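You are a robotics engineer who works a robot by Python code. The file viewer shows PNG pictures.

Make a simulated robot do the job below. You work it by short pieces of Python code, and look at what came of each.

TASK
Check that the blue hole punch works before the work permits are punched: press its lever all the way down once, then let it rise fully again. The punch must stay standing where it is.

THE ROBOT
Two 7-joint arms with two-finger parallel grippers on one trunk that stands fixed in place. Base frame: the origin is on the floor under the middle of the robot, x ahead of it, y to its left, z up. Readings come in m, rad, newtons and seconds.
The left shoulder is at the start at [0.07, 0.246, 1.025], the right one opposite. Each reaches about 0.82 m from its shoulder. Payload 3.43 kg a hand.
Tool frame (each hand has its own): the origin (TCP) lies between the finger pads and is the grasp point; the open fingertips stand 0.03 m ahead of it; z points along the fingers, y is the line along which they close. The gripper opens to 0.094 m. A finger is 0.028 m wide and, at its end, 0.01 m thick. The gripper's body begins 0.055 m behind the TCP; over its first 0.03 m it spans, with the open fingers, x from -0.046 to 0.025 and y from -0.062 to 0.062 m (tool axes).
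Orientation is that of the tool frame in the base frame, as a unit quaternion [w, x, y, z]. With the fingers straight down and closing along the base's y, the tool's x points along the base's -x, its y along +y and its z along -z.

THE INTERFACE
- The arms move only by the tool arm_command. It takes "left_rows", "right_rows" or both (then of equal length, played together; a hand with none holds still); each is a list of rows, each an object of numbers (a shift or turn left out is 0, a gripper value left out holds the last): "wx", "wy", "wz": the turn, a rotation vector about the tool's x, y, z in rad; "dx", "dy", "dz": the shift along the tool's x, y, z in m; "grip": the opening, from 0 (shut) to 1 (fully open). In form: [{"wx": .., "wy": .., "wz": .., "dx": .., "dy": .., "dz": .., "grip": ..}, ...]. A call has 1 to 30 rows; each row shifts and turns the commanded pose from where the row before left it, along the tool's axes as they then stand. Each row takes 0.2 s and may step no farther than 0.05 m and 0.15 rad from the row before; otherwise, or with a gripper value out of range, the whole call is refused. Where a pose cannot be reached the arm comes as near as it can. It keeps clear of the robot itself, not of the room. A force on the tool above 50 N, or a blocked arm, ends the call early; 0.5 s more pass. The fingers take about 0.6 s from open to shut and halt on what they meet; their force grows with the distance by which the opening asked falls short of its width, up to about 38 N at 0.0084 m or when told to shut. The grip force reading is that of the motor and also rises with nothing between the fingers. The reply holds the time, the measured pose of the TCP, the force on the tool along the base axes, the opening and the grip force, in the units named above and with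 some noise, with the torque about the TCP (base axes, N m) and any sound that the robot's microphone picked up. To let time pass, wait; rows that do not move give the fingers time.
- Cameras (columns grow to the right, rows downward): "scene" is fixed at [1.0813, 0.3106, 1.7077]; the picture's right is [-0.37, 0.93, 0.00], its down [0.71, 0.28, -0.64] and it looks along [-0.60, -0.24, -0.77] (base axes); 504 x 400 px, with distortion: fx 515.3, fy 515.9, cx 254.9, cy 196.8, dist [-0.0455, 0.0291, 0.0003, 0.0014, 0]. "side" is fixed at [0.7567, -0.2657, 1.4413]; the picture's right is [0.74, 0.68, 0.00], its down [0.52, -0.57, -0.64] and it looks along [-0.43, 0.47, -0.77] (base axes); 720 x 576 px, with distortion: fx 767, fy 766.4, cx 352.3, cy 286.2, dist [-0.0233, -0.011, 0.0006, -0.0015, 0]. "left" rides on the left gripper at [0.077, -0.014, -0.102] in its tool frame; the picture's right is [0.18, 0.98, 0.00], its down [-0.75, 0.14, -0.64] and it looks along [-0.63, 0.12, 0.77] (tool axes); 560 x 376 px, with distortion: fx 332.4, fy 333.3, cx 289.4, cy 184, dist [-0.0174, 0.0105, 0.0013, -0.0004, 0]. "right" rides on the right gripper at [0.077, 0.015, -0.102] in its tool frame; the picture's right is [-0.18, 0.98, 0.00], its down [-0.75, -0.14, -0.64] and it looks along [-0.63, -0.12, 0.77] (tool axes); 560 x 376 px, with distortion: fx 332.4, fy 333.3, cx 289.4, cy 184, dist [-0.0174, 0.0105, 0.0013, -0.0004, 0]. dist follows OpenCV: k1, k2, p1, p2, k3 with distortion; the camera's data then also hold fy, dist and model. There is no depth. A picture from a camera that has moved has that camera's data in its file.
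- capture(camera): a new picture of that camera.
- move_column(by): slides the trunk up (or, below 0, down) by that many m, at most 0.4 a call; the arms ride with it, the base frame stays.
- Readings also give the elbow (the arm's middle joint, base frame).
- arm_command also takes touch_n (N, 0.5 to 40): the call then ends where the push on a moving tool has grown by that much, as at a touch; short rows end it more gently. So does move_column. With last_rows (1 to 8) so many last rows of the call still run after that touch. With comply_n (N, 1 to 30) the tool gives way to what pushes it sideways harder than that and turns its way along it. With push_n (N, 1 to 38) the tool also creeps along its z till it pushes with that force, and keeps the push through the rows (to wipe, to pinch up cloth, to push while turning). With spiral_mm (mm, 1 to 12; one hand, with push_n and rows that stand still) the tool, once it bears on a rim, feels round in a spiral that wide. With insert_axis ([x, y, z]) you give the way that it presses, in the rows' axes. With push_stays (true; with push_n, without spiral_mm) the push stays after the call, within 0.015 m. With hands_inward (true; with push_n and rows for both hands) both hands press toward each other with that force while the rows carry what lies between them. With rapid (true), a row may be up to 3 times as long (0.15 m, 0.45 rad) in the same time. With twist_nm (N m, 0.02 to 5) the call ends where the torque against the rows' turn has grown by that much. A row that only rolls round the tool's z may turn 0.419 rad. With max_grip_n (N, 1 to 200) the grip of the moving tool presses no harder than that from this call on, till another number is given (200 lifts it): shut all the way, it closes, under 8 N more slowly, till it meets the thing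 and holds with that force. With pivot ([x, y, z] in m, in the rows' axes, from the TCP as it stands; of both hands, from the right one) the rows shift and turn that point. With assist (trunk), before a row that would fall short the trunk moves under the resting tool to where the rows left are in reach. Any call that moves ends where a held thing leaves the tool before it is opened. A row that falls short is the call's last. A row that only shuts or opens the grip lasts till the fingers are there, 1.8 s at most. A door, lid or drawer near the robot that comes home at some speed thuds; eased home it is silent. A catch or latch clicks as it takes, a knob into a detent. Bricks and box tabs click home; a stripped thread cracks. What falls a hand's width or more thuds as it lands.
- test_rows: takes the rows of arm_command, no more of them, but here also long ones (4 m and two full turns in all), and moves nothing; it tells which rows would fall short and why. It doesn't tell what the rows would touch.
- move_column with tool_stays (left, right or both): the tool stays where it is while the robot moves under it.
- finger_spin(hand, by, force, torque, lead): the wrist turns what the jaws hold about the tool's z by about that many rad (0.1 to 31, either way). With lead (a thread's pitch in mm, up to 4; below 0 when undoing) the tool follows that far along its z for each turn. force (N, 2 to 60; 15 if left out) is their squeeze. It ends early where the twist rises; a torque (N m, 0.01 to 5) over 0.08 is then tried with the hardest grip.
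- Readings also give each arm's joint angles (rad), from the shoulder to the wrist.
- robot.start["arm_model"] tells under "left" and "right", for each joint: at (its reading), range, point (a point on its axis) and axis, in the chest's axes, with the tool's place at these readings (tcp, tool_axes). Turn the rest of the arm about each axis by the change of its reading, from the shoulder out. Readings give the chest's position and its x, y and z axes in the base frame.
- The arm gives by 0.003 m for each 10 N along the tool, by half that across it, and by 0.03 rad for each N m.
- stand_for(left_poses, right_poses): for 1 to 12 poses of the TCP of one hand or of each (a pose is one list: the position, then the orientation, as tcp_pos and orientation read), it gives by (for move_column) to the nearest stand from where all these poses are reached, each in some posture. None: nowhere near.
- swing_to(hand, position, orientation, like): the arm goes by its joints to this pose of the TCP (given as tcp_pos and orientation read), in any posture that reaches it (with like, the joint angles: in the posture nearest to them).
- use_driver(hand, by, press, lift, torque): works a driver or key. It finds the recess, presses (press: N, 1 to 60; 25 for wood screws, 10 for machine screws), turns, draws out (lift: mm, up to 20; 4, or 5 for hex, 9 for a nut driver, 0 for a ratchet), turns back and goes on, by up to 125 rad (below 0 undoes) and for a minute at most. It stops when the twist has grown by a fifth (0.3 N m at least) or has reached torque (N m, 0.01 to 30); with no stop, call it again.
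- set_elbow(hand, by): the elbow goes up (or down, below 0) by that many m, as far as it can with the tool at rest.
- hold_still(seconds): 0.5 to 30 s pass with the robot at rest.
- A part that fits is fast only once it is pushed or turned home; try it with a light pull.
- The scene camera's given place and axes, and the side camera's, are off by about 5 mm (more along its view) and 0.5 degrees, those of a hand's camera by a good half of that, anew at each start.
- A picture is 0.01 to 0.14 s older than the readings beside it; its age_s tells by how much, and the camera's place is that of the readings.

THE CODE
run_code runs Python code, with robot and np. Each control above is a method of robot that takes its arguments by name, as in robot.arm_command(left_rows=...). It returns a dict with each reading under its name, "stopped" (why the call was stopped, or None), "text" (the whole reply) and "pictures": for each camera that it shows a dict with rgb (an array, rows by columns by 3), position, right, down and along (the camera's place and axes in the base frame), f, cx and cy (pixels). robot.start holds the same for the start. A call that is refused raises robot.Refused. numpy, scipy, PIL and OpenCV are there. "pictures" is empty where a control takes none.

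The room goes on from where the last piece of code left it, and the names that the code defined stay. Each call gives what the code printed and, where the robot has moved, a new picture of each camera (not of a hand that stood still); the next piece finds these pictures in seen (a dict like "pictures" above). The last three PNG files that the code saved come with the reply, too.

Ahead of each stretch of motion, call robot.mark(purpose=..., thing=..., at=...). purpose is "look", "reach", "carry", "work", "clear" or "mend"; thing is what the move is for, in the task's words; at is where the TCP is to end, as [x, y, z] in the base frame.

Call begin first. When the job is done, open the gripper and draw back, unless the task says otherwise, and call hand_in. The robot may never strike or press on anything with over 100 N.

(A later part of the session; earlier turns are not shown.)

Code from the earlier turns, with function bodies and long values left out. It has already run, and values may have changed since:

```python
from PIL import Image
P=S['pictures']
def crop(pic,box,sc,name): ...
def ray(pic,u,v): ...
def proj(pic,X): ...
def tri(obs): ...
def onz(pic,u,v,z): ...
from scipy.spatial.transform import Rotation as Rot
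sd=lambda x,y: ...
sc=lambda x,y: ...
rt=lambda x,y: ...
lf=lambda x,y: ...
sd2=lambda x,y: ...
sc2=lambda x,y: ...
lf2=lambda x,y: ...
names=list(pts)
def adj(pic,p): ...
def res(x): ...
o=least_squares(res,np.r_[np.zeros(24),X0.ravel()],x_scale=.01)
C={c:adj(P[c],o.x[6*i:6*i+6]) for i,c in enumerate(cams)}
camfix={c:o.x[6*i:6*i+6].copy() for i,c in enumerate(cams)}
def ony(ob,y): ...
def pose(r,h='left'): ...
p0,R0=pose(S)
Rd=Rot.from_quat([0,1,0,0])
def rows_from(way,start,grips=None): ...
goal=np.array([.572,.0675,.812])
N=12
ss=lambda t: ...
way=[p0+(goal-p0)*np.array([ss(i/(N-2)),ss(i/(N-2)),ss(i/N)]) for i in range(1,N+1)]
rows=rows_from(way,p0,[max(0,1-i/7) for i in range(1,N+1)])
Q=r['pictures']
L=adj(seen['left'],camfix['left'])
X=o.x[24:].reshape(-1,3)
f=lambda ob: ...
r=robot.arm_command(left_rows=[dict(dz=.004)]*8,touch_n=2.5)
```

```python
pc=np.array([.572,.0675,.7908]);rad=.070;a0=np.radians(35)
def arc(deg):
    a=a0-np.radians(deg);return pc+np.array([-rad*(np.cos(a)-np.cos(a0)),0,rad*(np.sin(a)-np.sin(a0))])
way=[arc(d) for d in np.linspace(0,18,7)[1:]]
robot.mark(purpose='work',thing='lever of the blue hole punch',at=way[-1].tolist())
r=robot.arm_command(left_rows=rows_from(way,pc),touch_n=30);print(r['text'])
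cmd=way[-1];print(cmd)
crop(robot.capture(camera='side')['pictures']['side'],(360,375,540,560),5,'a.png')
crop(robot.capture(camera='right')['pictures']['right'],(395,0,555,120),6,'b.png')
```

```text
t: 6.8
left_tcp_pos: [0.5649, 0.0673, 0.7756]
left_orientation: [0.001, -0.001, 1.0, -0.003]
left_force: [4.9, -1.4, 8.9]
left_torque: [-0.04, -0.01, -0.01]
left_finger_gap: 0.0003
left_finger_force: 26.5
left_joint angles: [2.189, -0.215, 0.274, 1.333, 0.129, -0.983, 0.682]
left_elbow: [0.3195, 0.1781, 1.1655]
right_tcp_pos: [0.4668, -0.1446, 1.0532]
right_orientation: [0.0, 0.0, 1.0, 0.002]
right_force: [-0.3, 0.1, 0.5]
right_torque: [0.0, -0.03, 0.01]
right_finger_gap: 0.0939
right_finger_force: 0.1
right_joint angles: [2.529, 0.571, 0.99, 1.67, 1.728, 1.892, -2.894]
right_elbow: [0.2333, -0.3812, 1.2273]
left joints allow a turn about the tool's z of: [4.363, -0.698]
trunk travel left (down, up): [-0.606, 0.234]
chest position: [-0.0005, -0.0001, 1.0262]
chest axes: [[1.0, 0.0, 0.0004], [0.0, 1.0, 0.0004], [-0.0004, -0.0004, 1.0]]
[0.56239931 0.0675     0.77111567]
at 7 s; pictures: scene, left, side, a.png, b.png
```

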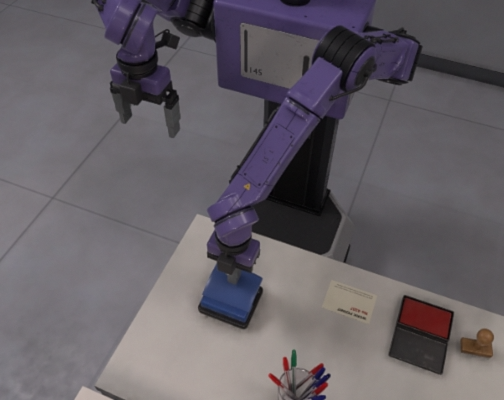

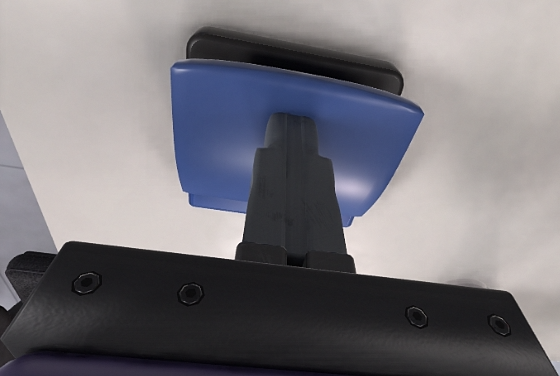

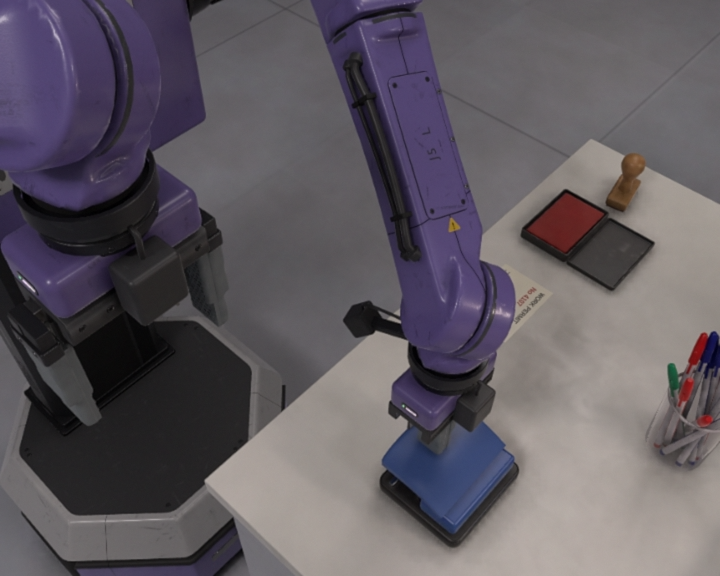

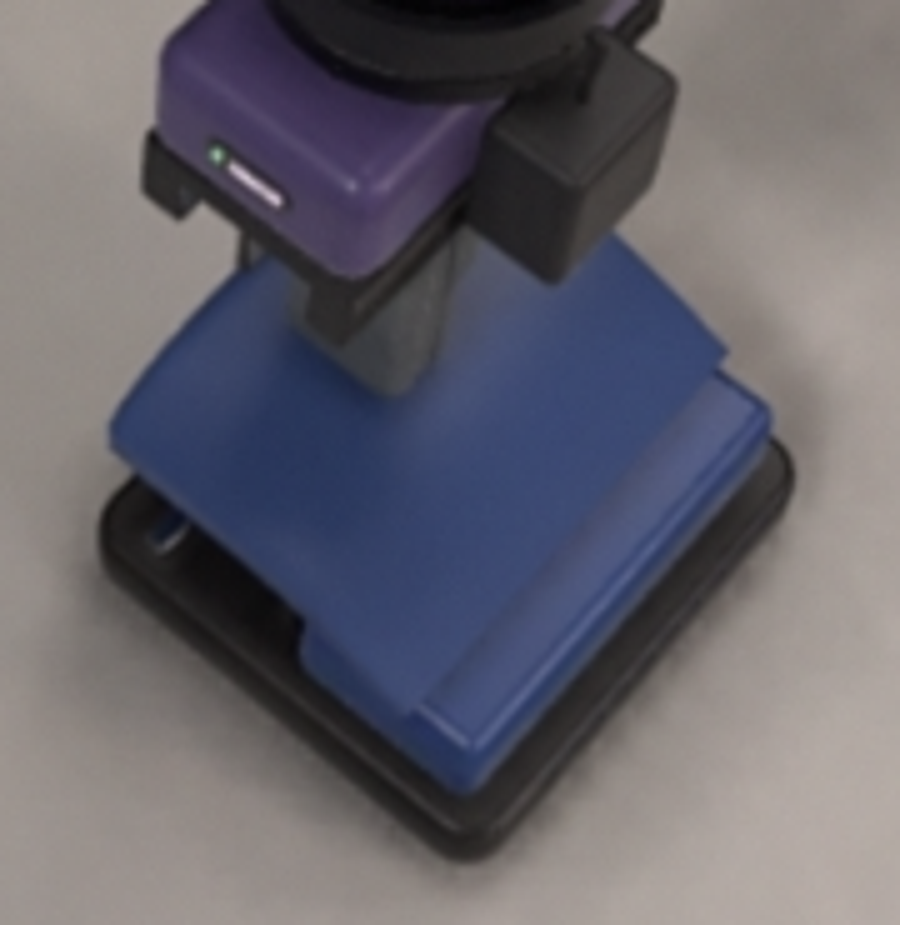

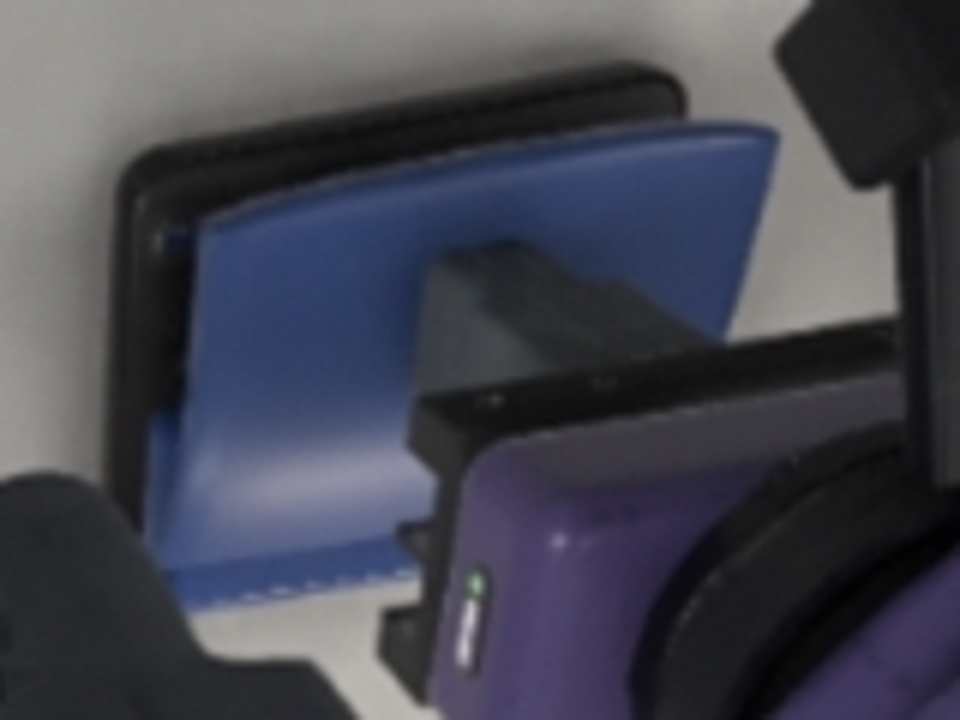

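```python
way=[np.array([x,.0675,z]) for x,z in [(.5617,.768),(.5611,.765),(.5606,.762),(.5602,.759),(.560,.756),(.560,.753)]]
robot.mark(purpose='work',thing='lever of the blue hole punch',at=way[-1].tolist())
r=robot.arm_command(left_rows=rows_from(way,cmd),touch_n=25);print(r['text'])
cmd=way[-1]
crop(robot.capture(camera='side')['pictures']['side'],(360,375,540,560),5,'a.png')
crop(robot.capture(camera='right')['pictures']['right'],(395,0,555,120),6,'b.png')
```

```text
t: 8.8
left_tcp_pos: [0.5654, 0.0674, 0.7757]
left_orientation: [0.006, -0.001, 1.0, -0.004]
left_force: [-1.3, -0.8, 11.2]
left_torque: [-0.02, 0.19, 0.01]
left_finger_gap: 0.0003
left_finger_force: 26.5
left_joint angles: [2.189, -0.216, 0.272, 1.333, 0.127, -0.972, 0.677]
left_elbow: [0.3158, 0.174, 1.1649]
right_tcp_pos: [0.4644, -0.1451, 1.0532]
right_orientation: [0.001, 0.0, 1.0, 0.002]
right_force: [-0.3, 0.3, -0.3]
right_torque: [0.02, -0.04, -0.03]
right_finger_gap: 0.0939
right_finger_force: 0.0
right_joint angles: [2.531, 0.571, 0.99, 1.669, 1.728, 1.894, -2.896]
right_elbow: [0.2333, -0.3812, 1.2273]
left joints allow a turn about the tool's z of: [4.363, -0.698]
trunk travel left (down, up): [-0.606, 0.234]
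chest position: [-0.0011, -0.0002, 1.0261]
chest axes: [[1.0, 0.0, 0.0017], [0.0, 1.0, 0.0004], [-0.0017, -0.0004, 1.0]]
heard: thud
stopped in row 6 (left hand): the force on the tool changed by as much as was asked; the commanded pose now lies on the row's line, as far along as the tool got
at 9 s; pictures: scene, side, a.png, b.png
```

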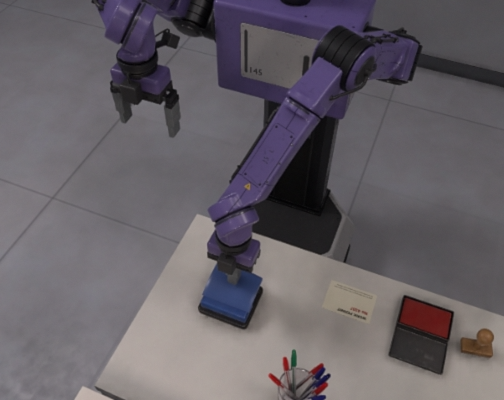

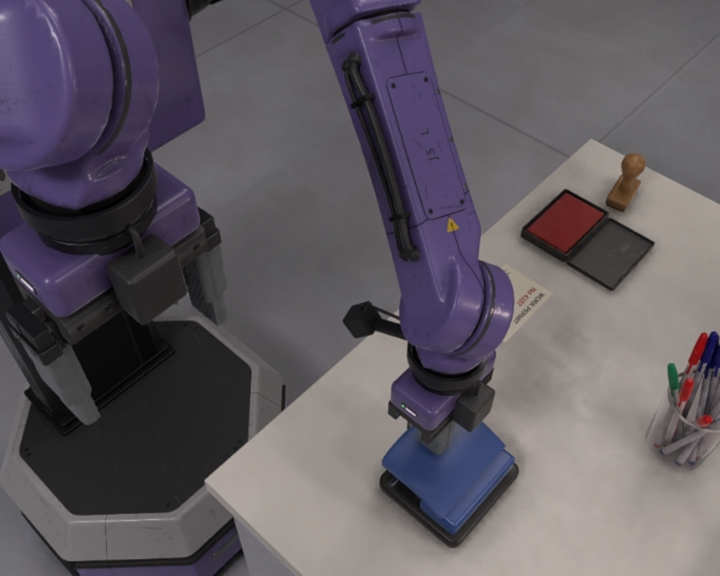

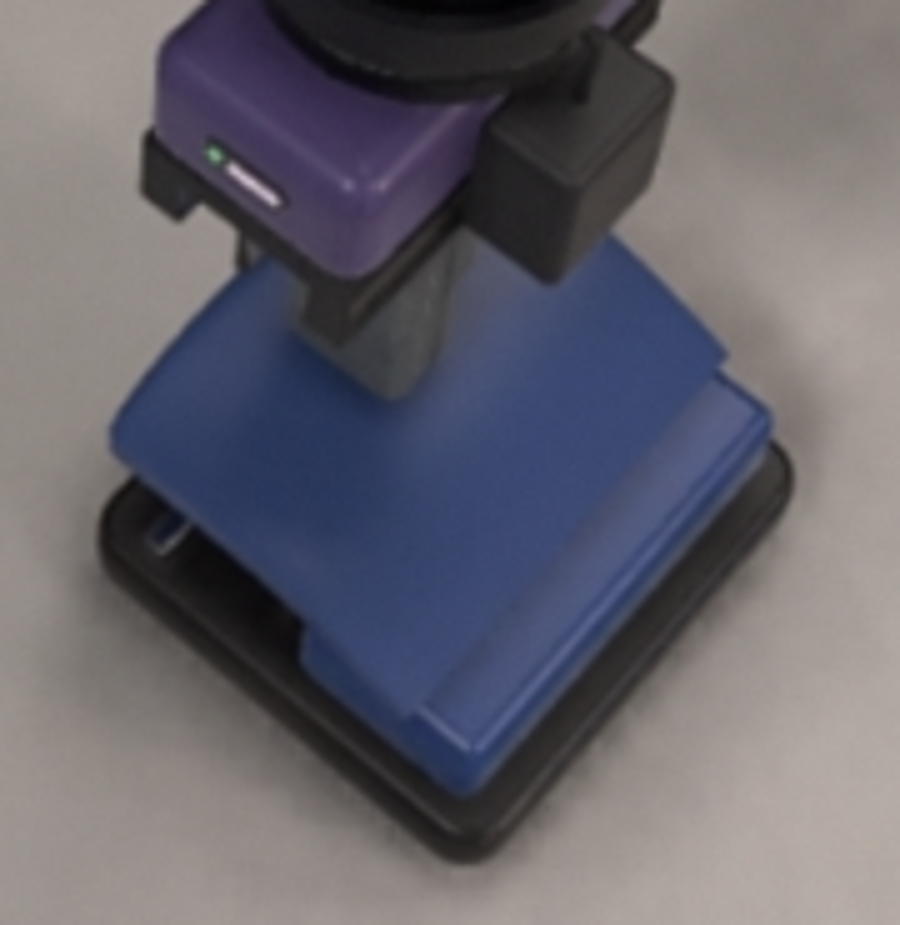

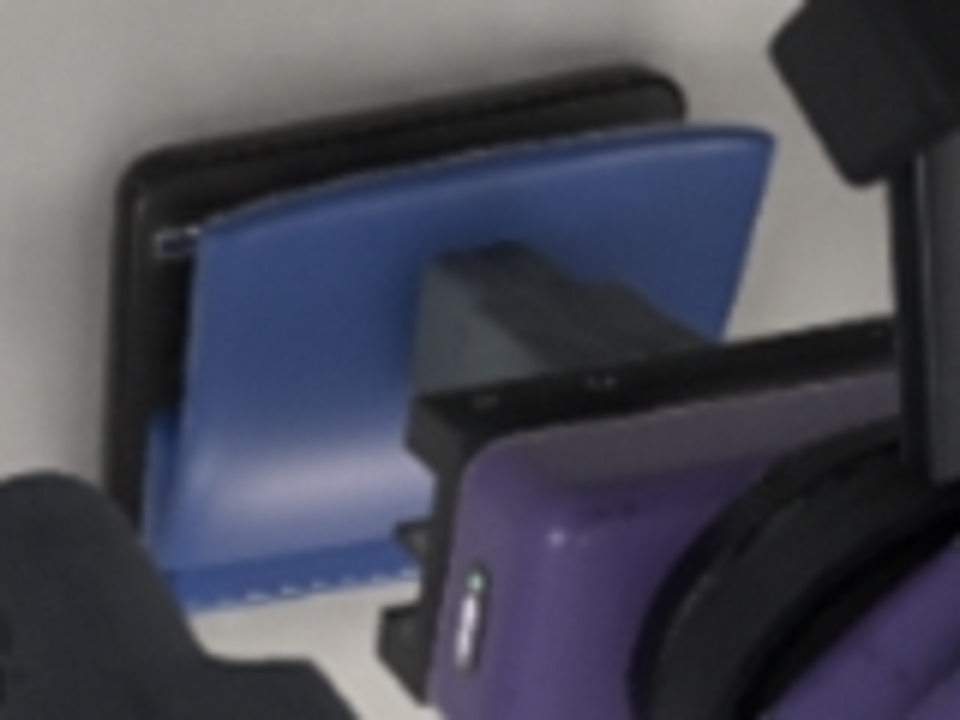

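```python
robot.mark(purpose='work',thing='lever of the blue hole punch',at=[.563,.0675,.770])
r=robot.arm_command(left_rows=[dict(dx=.0007,dz=.003)]*3+[dict()]*2);print(r['text'])
Q2={c:robot.capture(camera=c)['pictures'][c] for c in('side','right','left')}
crop(Q2['side'],(360,375,540,560),5,'a.png')
crop(Q2['right'],(395,0,555,120),6,'b.png')
```

```text
t: 9.8
left_tcp_pos: [0.5636, 0.0669, 0.7726]
left_orientation: [0.008, -0.001, 1.0, -0.004]
left_force: [-1.7, 0.8, 23.0]
left_mean force: [-1.61, 0.31, 21.72]
left_torque: [0.02, 0.28, -0.05]
left_finger_gap: 0.0003
left_finger_force: 26.5
left_joint angles: [2.18, -0.22, 0.269, 1.333, 0.124, -0.96, 0.675]
left_elbow: [0.3177, 0.1753, 1.1629]
right_tcp_pos: [0.4648, -0.1444, 1.0532]
right_orientation: [0.002, 0.0, 1.0, 0.001]
right_force: [-1.1, 0.0, -0.7]
right_mean force: [0.17, -0.23, -0.16]
right_torque: [-0.02, 0.03, -0.01]
right_finger_gap: 0.0939
right_finger_force: 0.0
right_joint angles: [2.529, 0.572, 0.99, 1.67, 1.728, 1.89, -2.894]
right_elbow: [0.2333, -0.3812, 1.2273]
left joints allow a turn about the tool's z of: [4.363, -0.698]
trunk travel left (down, up): [-0.606, 0.234]
chest position: [-0.0028, 0.0001, 1.025]
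chest axes: [[1.0, 0.0002, 0.0027], [-0.0002, 1.0, 0.0004], [-0.0027, -0.0004, 1.0]]
at 10 s; pictures: scene, left, side, a.png, b.png
```

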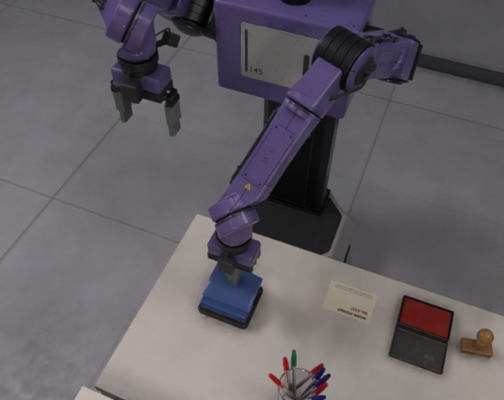

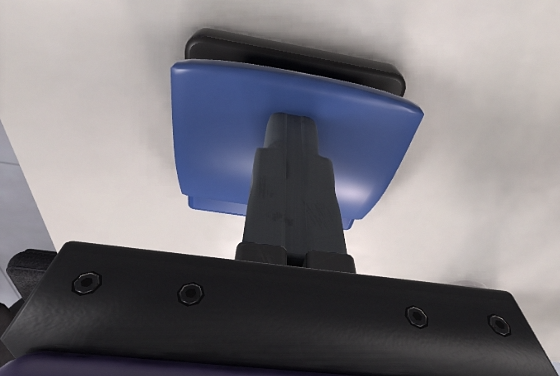

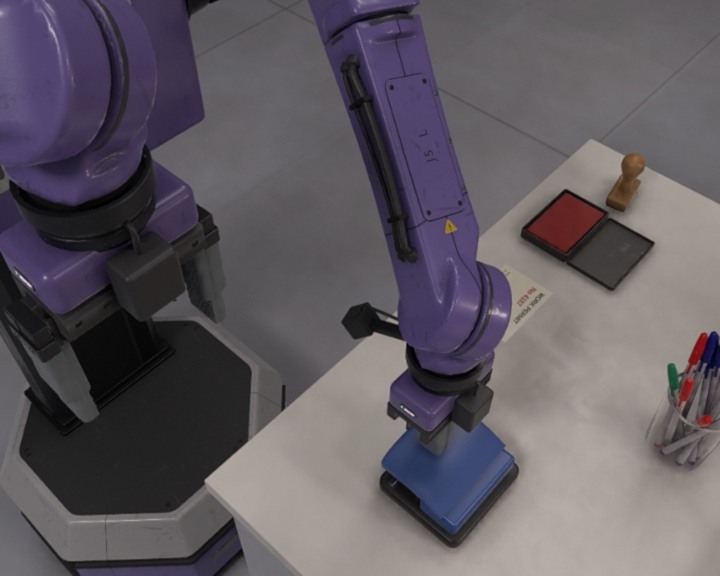

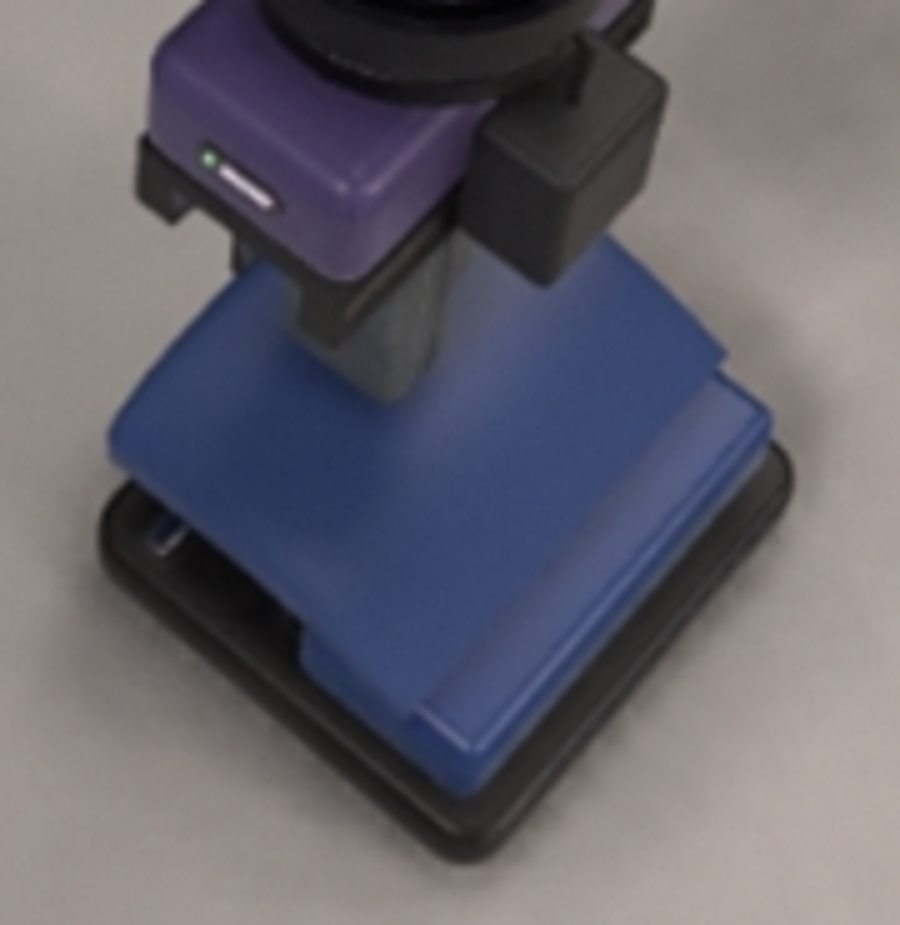

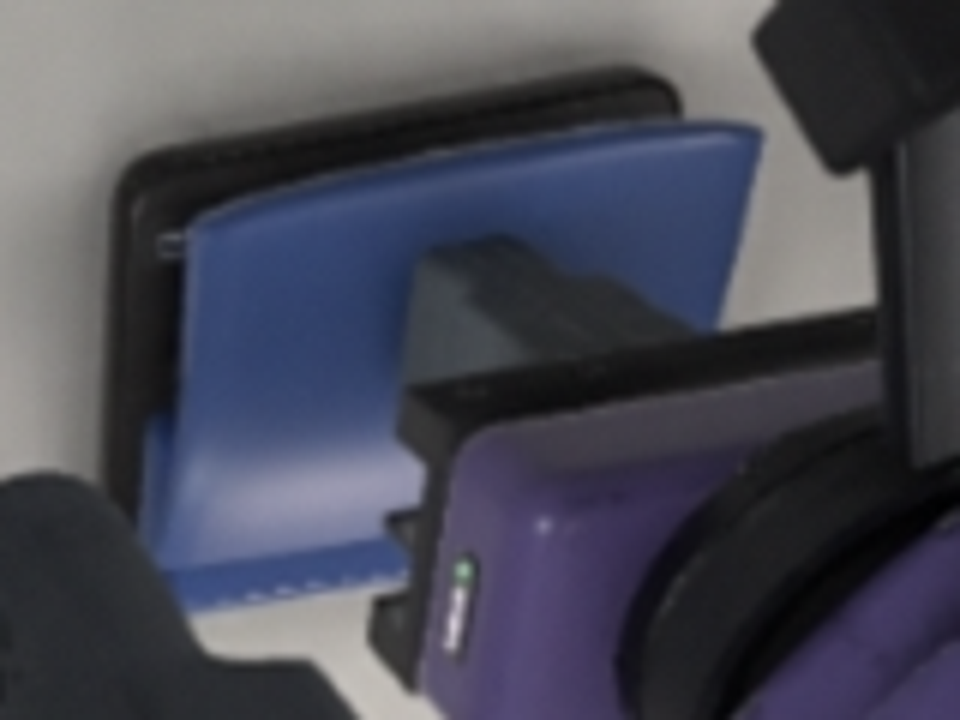

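```python
robot.mark(purpose='work',thing='lever of the blue hole punch',at=[.563,.0675,.772])
r=robot.arm_command(left_rows=[dict(dx=.0003,dz=.0022)]*3+[dict()]*2);print(r['text'])
Q3={c:robot.capture(camera=c)['pictures'][c] for c in('side','right','left')}
crop(Q3['side'],(360,375,540,560),5,'a.png')
a=np.hstack([Q2['left']['rgb'][10:240,160:440],Q3['left']['rgb'][10:240,160:440]])
Image.fromarray(a).resize((a.shape[1]*3,a.shape[0]*3),Image.BICUBIC).save('b.png')
```

```text
t: 10.9
left_tcp_pos: [0.5635, 0.0669, 0.7725]
left_orientation: [0.009, -0.001, 1.0, -0.004]
left_force: [-1.9, 1.9, 36.6]
left_mean force: [-1.8, 0.78, 35.88]
left_torque: [0.0, 0.39, 0.0]
left_finger_gap: 0.0003
left_finger_force: 26.2
left_joint angles: [2.175, -0.22, 0.267, 1.326, 0.124, -0.963, 0.675]
left_elbow: [0.3186, 0.1766, 1.163]
right_tcp_pos: [0.4636, -0.1443, 1.0548]
right_orientation: [0.003, 0.0, 1.0, 0.001]
right_force: [-0.3, -0.2, -0.3]
right_mean force: [0.25, -0.14, -0.07]
right_torque: [0.01, 0.02, -0.03]
right_finger_gap: 0.0939
right_finger_force: 0.1
right_joint angles: [2.529, 0.572, 0.99, 1.67, 1.728, 1.89, -2.894]
right_elbow: [0.2333, -0.3812, 1.2273]
left joints allow a turn about the tool's z of: [4.363, -0.698]
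trunk travel left (down, up): [-0.606, 0.234]
chest position: [-0.0047, -0.0003, 1.0257]
chest axes: [[1.0, 0.0001, 0.0046], [-0.0001, 1.0, 0.0005], [-0.0046, -0.0005, 1.0]]
at 11 s; pictures: scene, side, a.png, b.png
```

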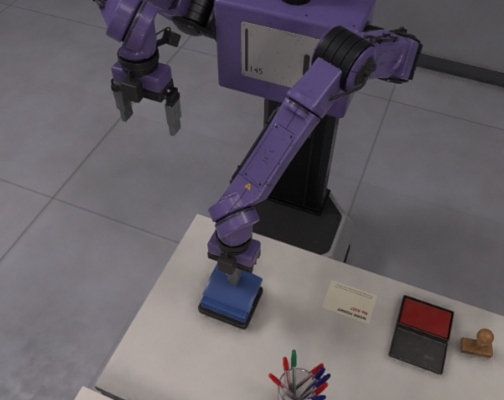

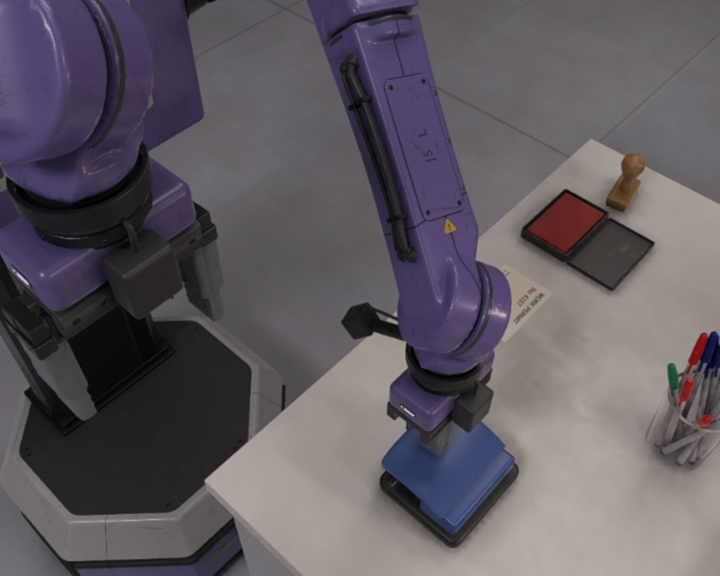

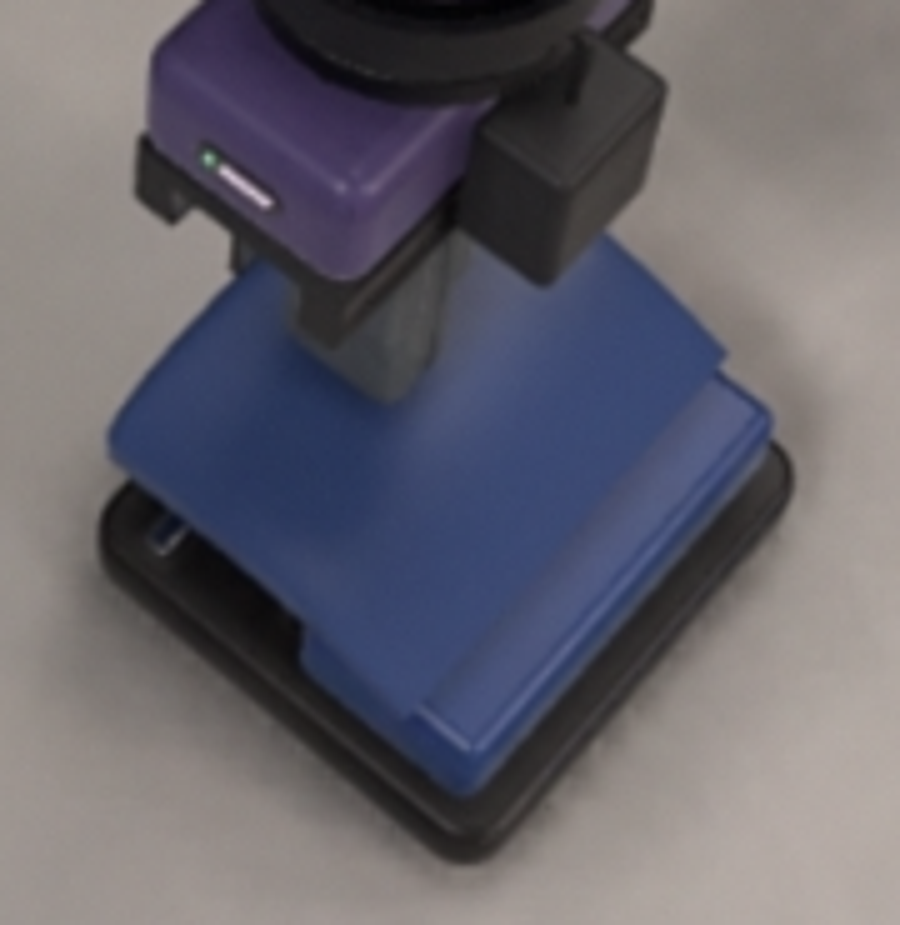

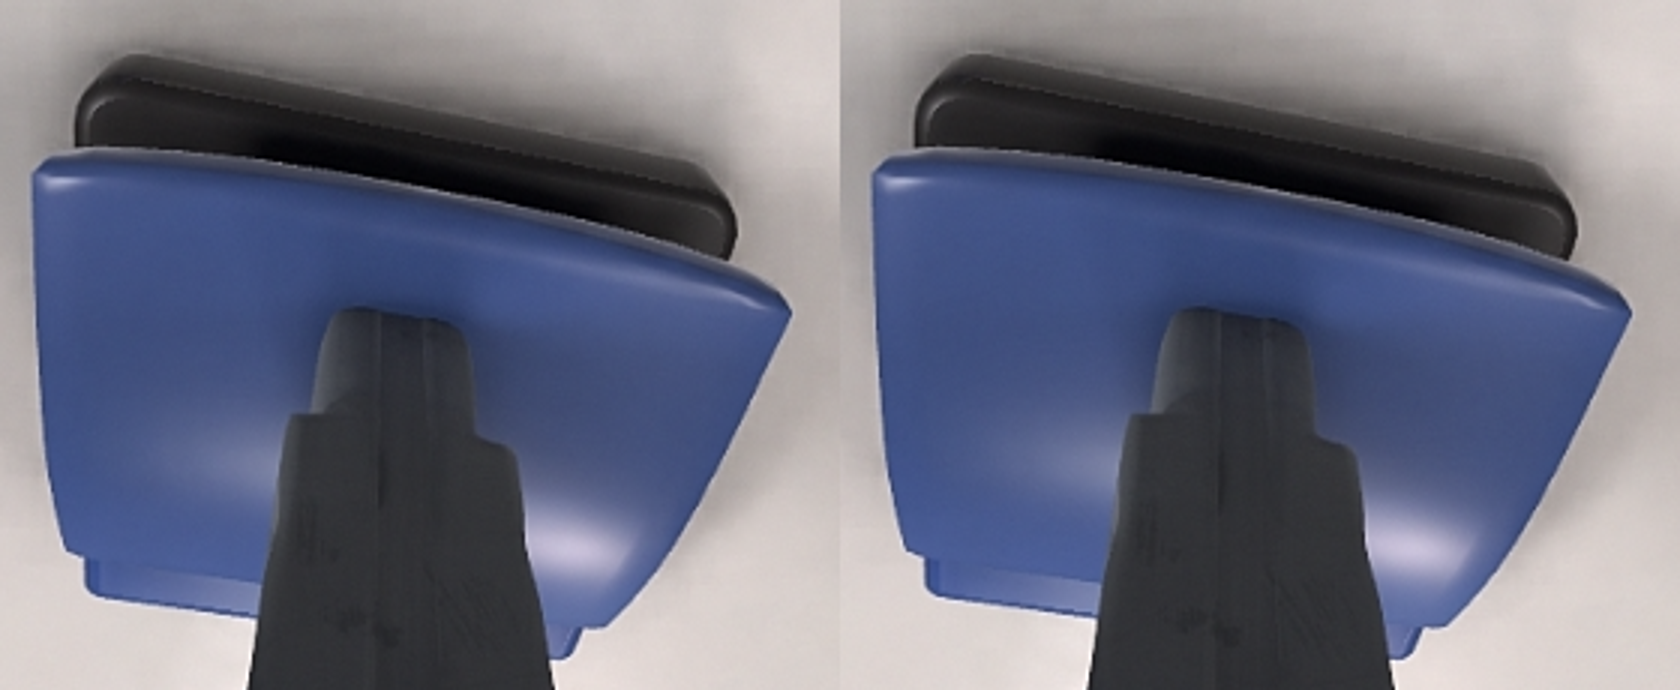

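```python
rows=[dict(dx=-.001,dz=-.006)]*2+[dict(dx=-x,dz=-.005) for x in(.0015,.002,.0025,.003,.002)]
rows+=[dict(dz=-.010),dict(dz=-.018,grip=.2),dict(dz=-.026,grip=.45),dict(dz=-.028,grip=.7),dict(dz=-.023,grip=.9),dict(dz=-.014,grip=1),dict(dz=-.005,grip=1)]
robot.mark(purpose='clear',thing='lever of the blue hole punch',at=[.573,.0675,.917])
r=robot.arm_command(left_rows=rows);print(r['text'])
Q4={c:robot.capture(camera=c)['pictures'][c] for c in('side','scene')}
a=np.hstack([P['side']['rgb'][375:560,360:540],Q4['side']['rgb'][375:560,360:540]])
Image.fromarray(a).resize((a.shape[1]*4,a.shape[0]*4),Image.BICUBIC).save('a.png')
for c,(x0,y0,x1,y1) in dict(side=(360,375,540,560),scene=(180,250,280,345)).items():
    for pic in(P[c],Q4[c]):
        im=pic['rgb'][y0:y1,x0:x1].astype(float);m=(im[...,2]>im[...,0]*1.3)&(im[...,1]>im[...,0]*1.08)&(im[...,2]>50);yy,xx=np.nonzero(m)
        print(c,m.sum(),xx.mean().round(1),yy.mean().round(1),xx.min(),xx.max(),yy.min(),yy.max())
```

```text
t: 14.4
left_tcp_pos: [0.5729, 0.0704, 0.9158]
left_orientation: [0.007, 0.0, 1.0, -0.003]
left_force: [0.7, -0.6, -0.3]
left_torque: [-0.01, -0.01, -0.01]
left_finger_gap: 0.0941
left_finger_force: 0.0
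left_joint angles: [2.421, -0.159, 0.333, 1.278, 0.257, -1.325, 0.773]
left_elbow: [0.2803, 0.1918, 1.2204]
right_tcp_pos: [0.4672, -0.144, 1.0531]
right_orientation: [0.0, -0.001, 1.0, 0.0]
right_force: [-0.7, 0.3, -0.2]
right_torque: [0.03, 0.01, -0.02]
right_finger_gap: 0.0939
right_finger_force: 0.0
right_joint angles: [2.529, 0.572, 0.991, 1.67, 1.728, 1.892, -2.894]
right_elbow: [0.2333, -0.3812, 1.2273]
left joints allow a turn about the tool's z of: [5.061, -0.873]
trunk travel left (down, up): [-0.606, 0.234]
chest position: [0.0, 0.0001, 1.0256]
chest axes: [[1.0, 0.0, -0.0002], [0.0, 1.0, 0.0001], [0.0002, -0.0001, 1.0]]
side 8438 88.5 81.0 28 153 16 158
side 8237 88.5 81.3 28 153 16 158
scene 2358 49.9 40.8 21 79 12 71
scene 2365 50.0 40.9 21 79 12 71
at 14 s; pictures: scene, right, left, side, a.png
```

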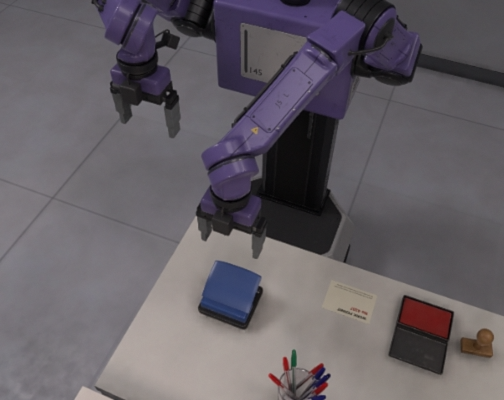

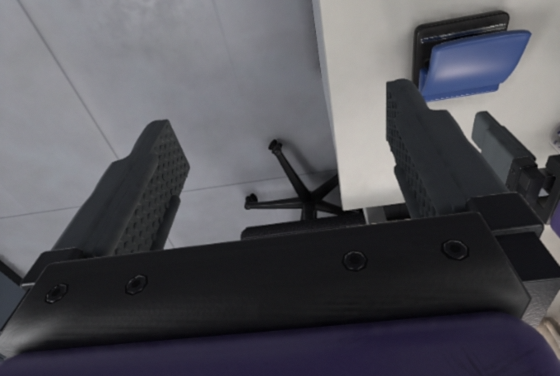

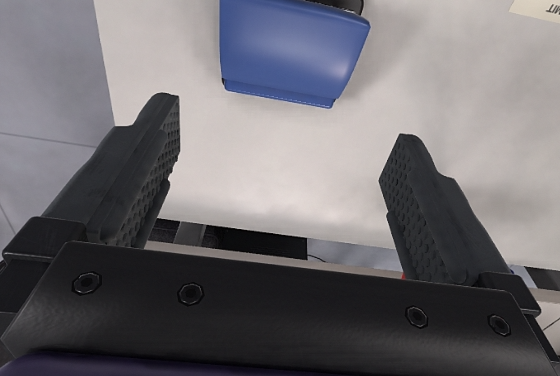

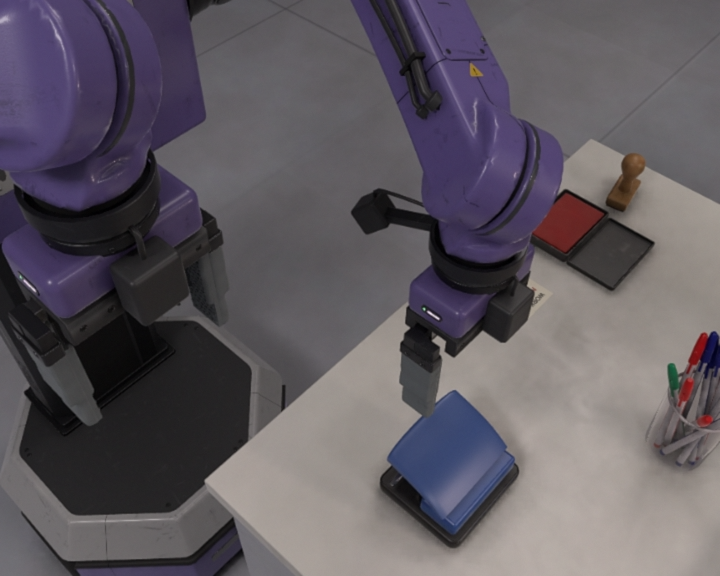

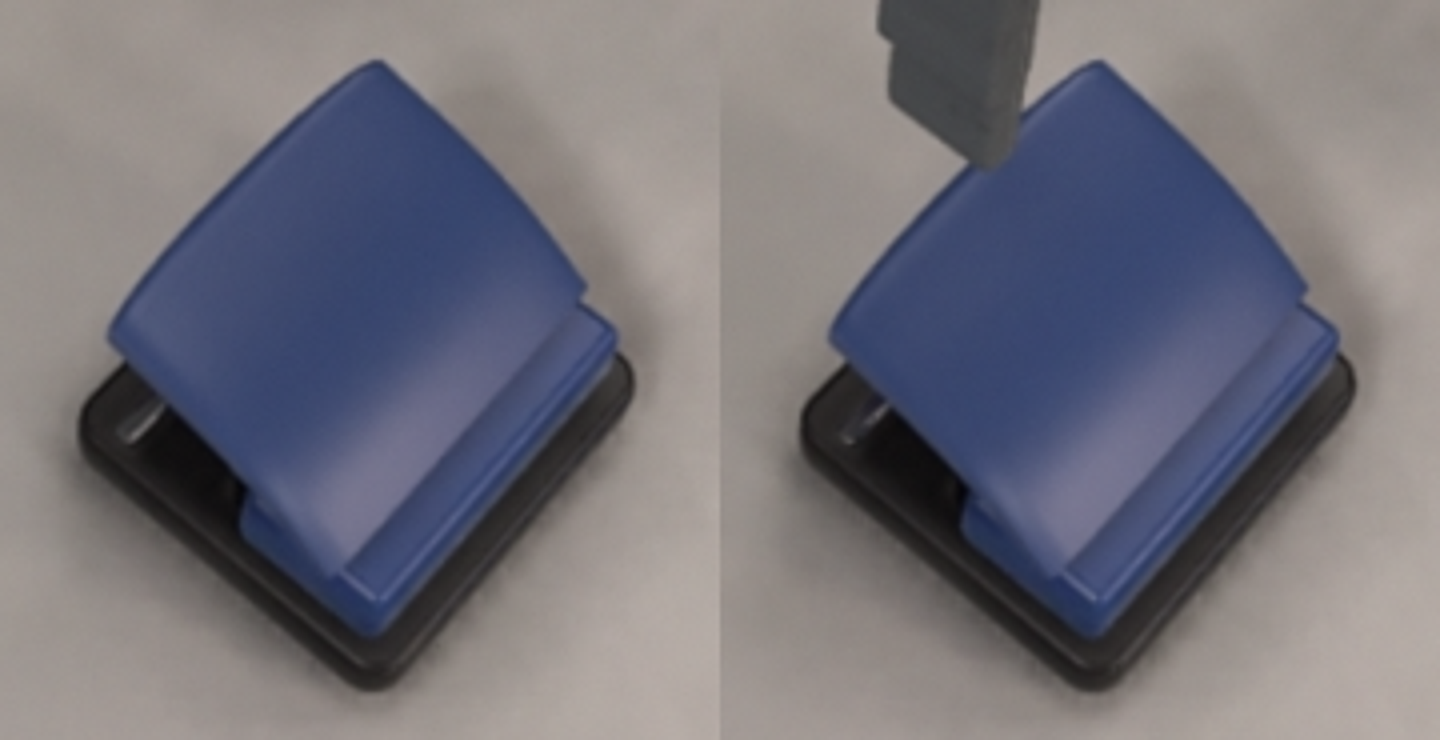

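Request:
hand_in()

```text
Handed in.
```

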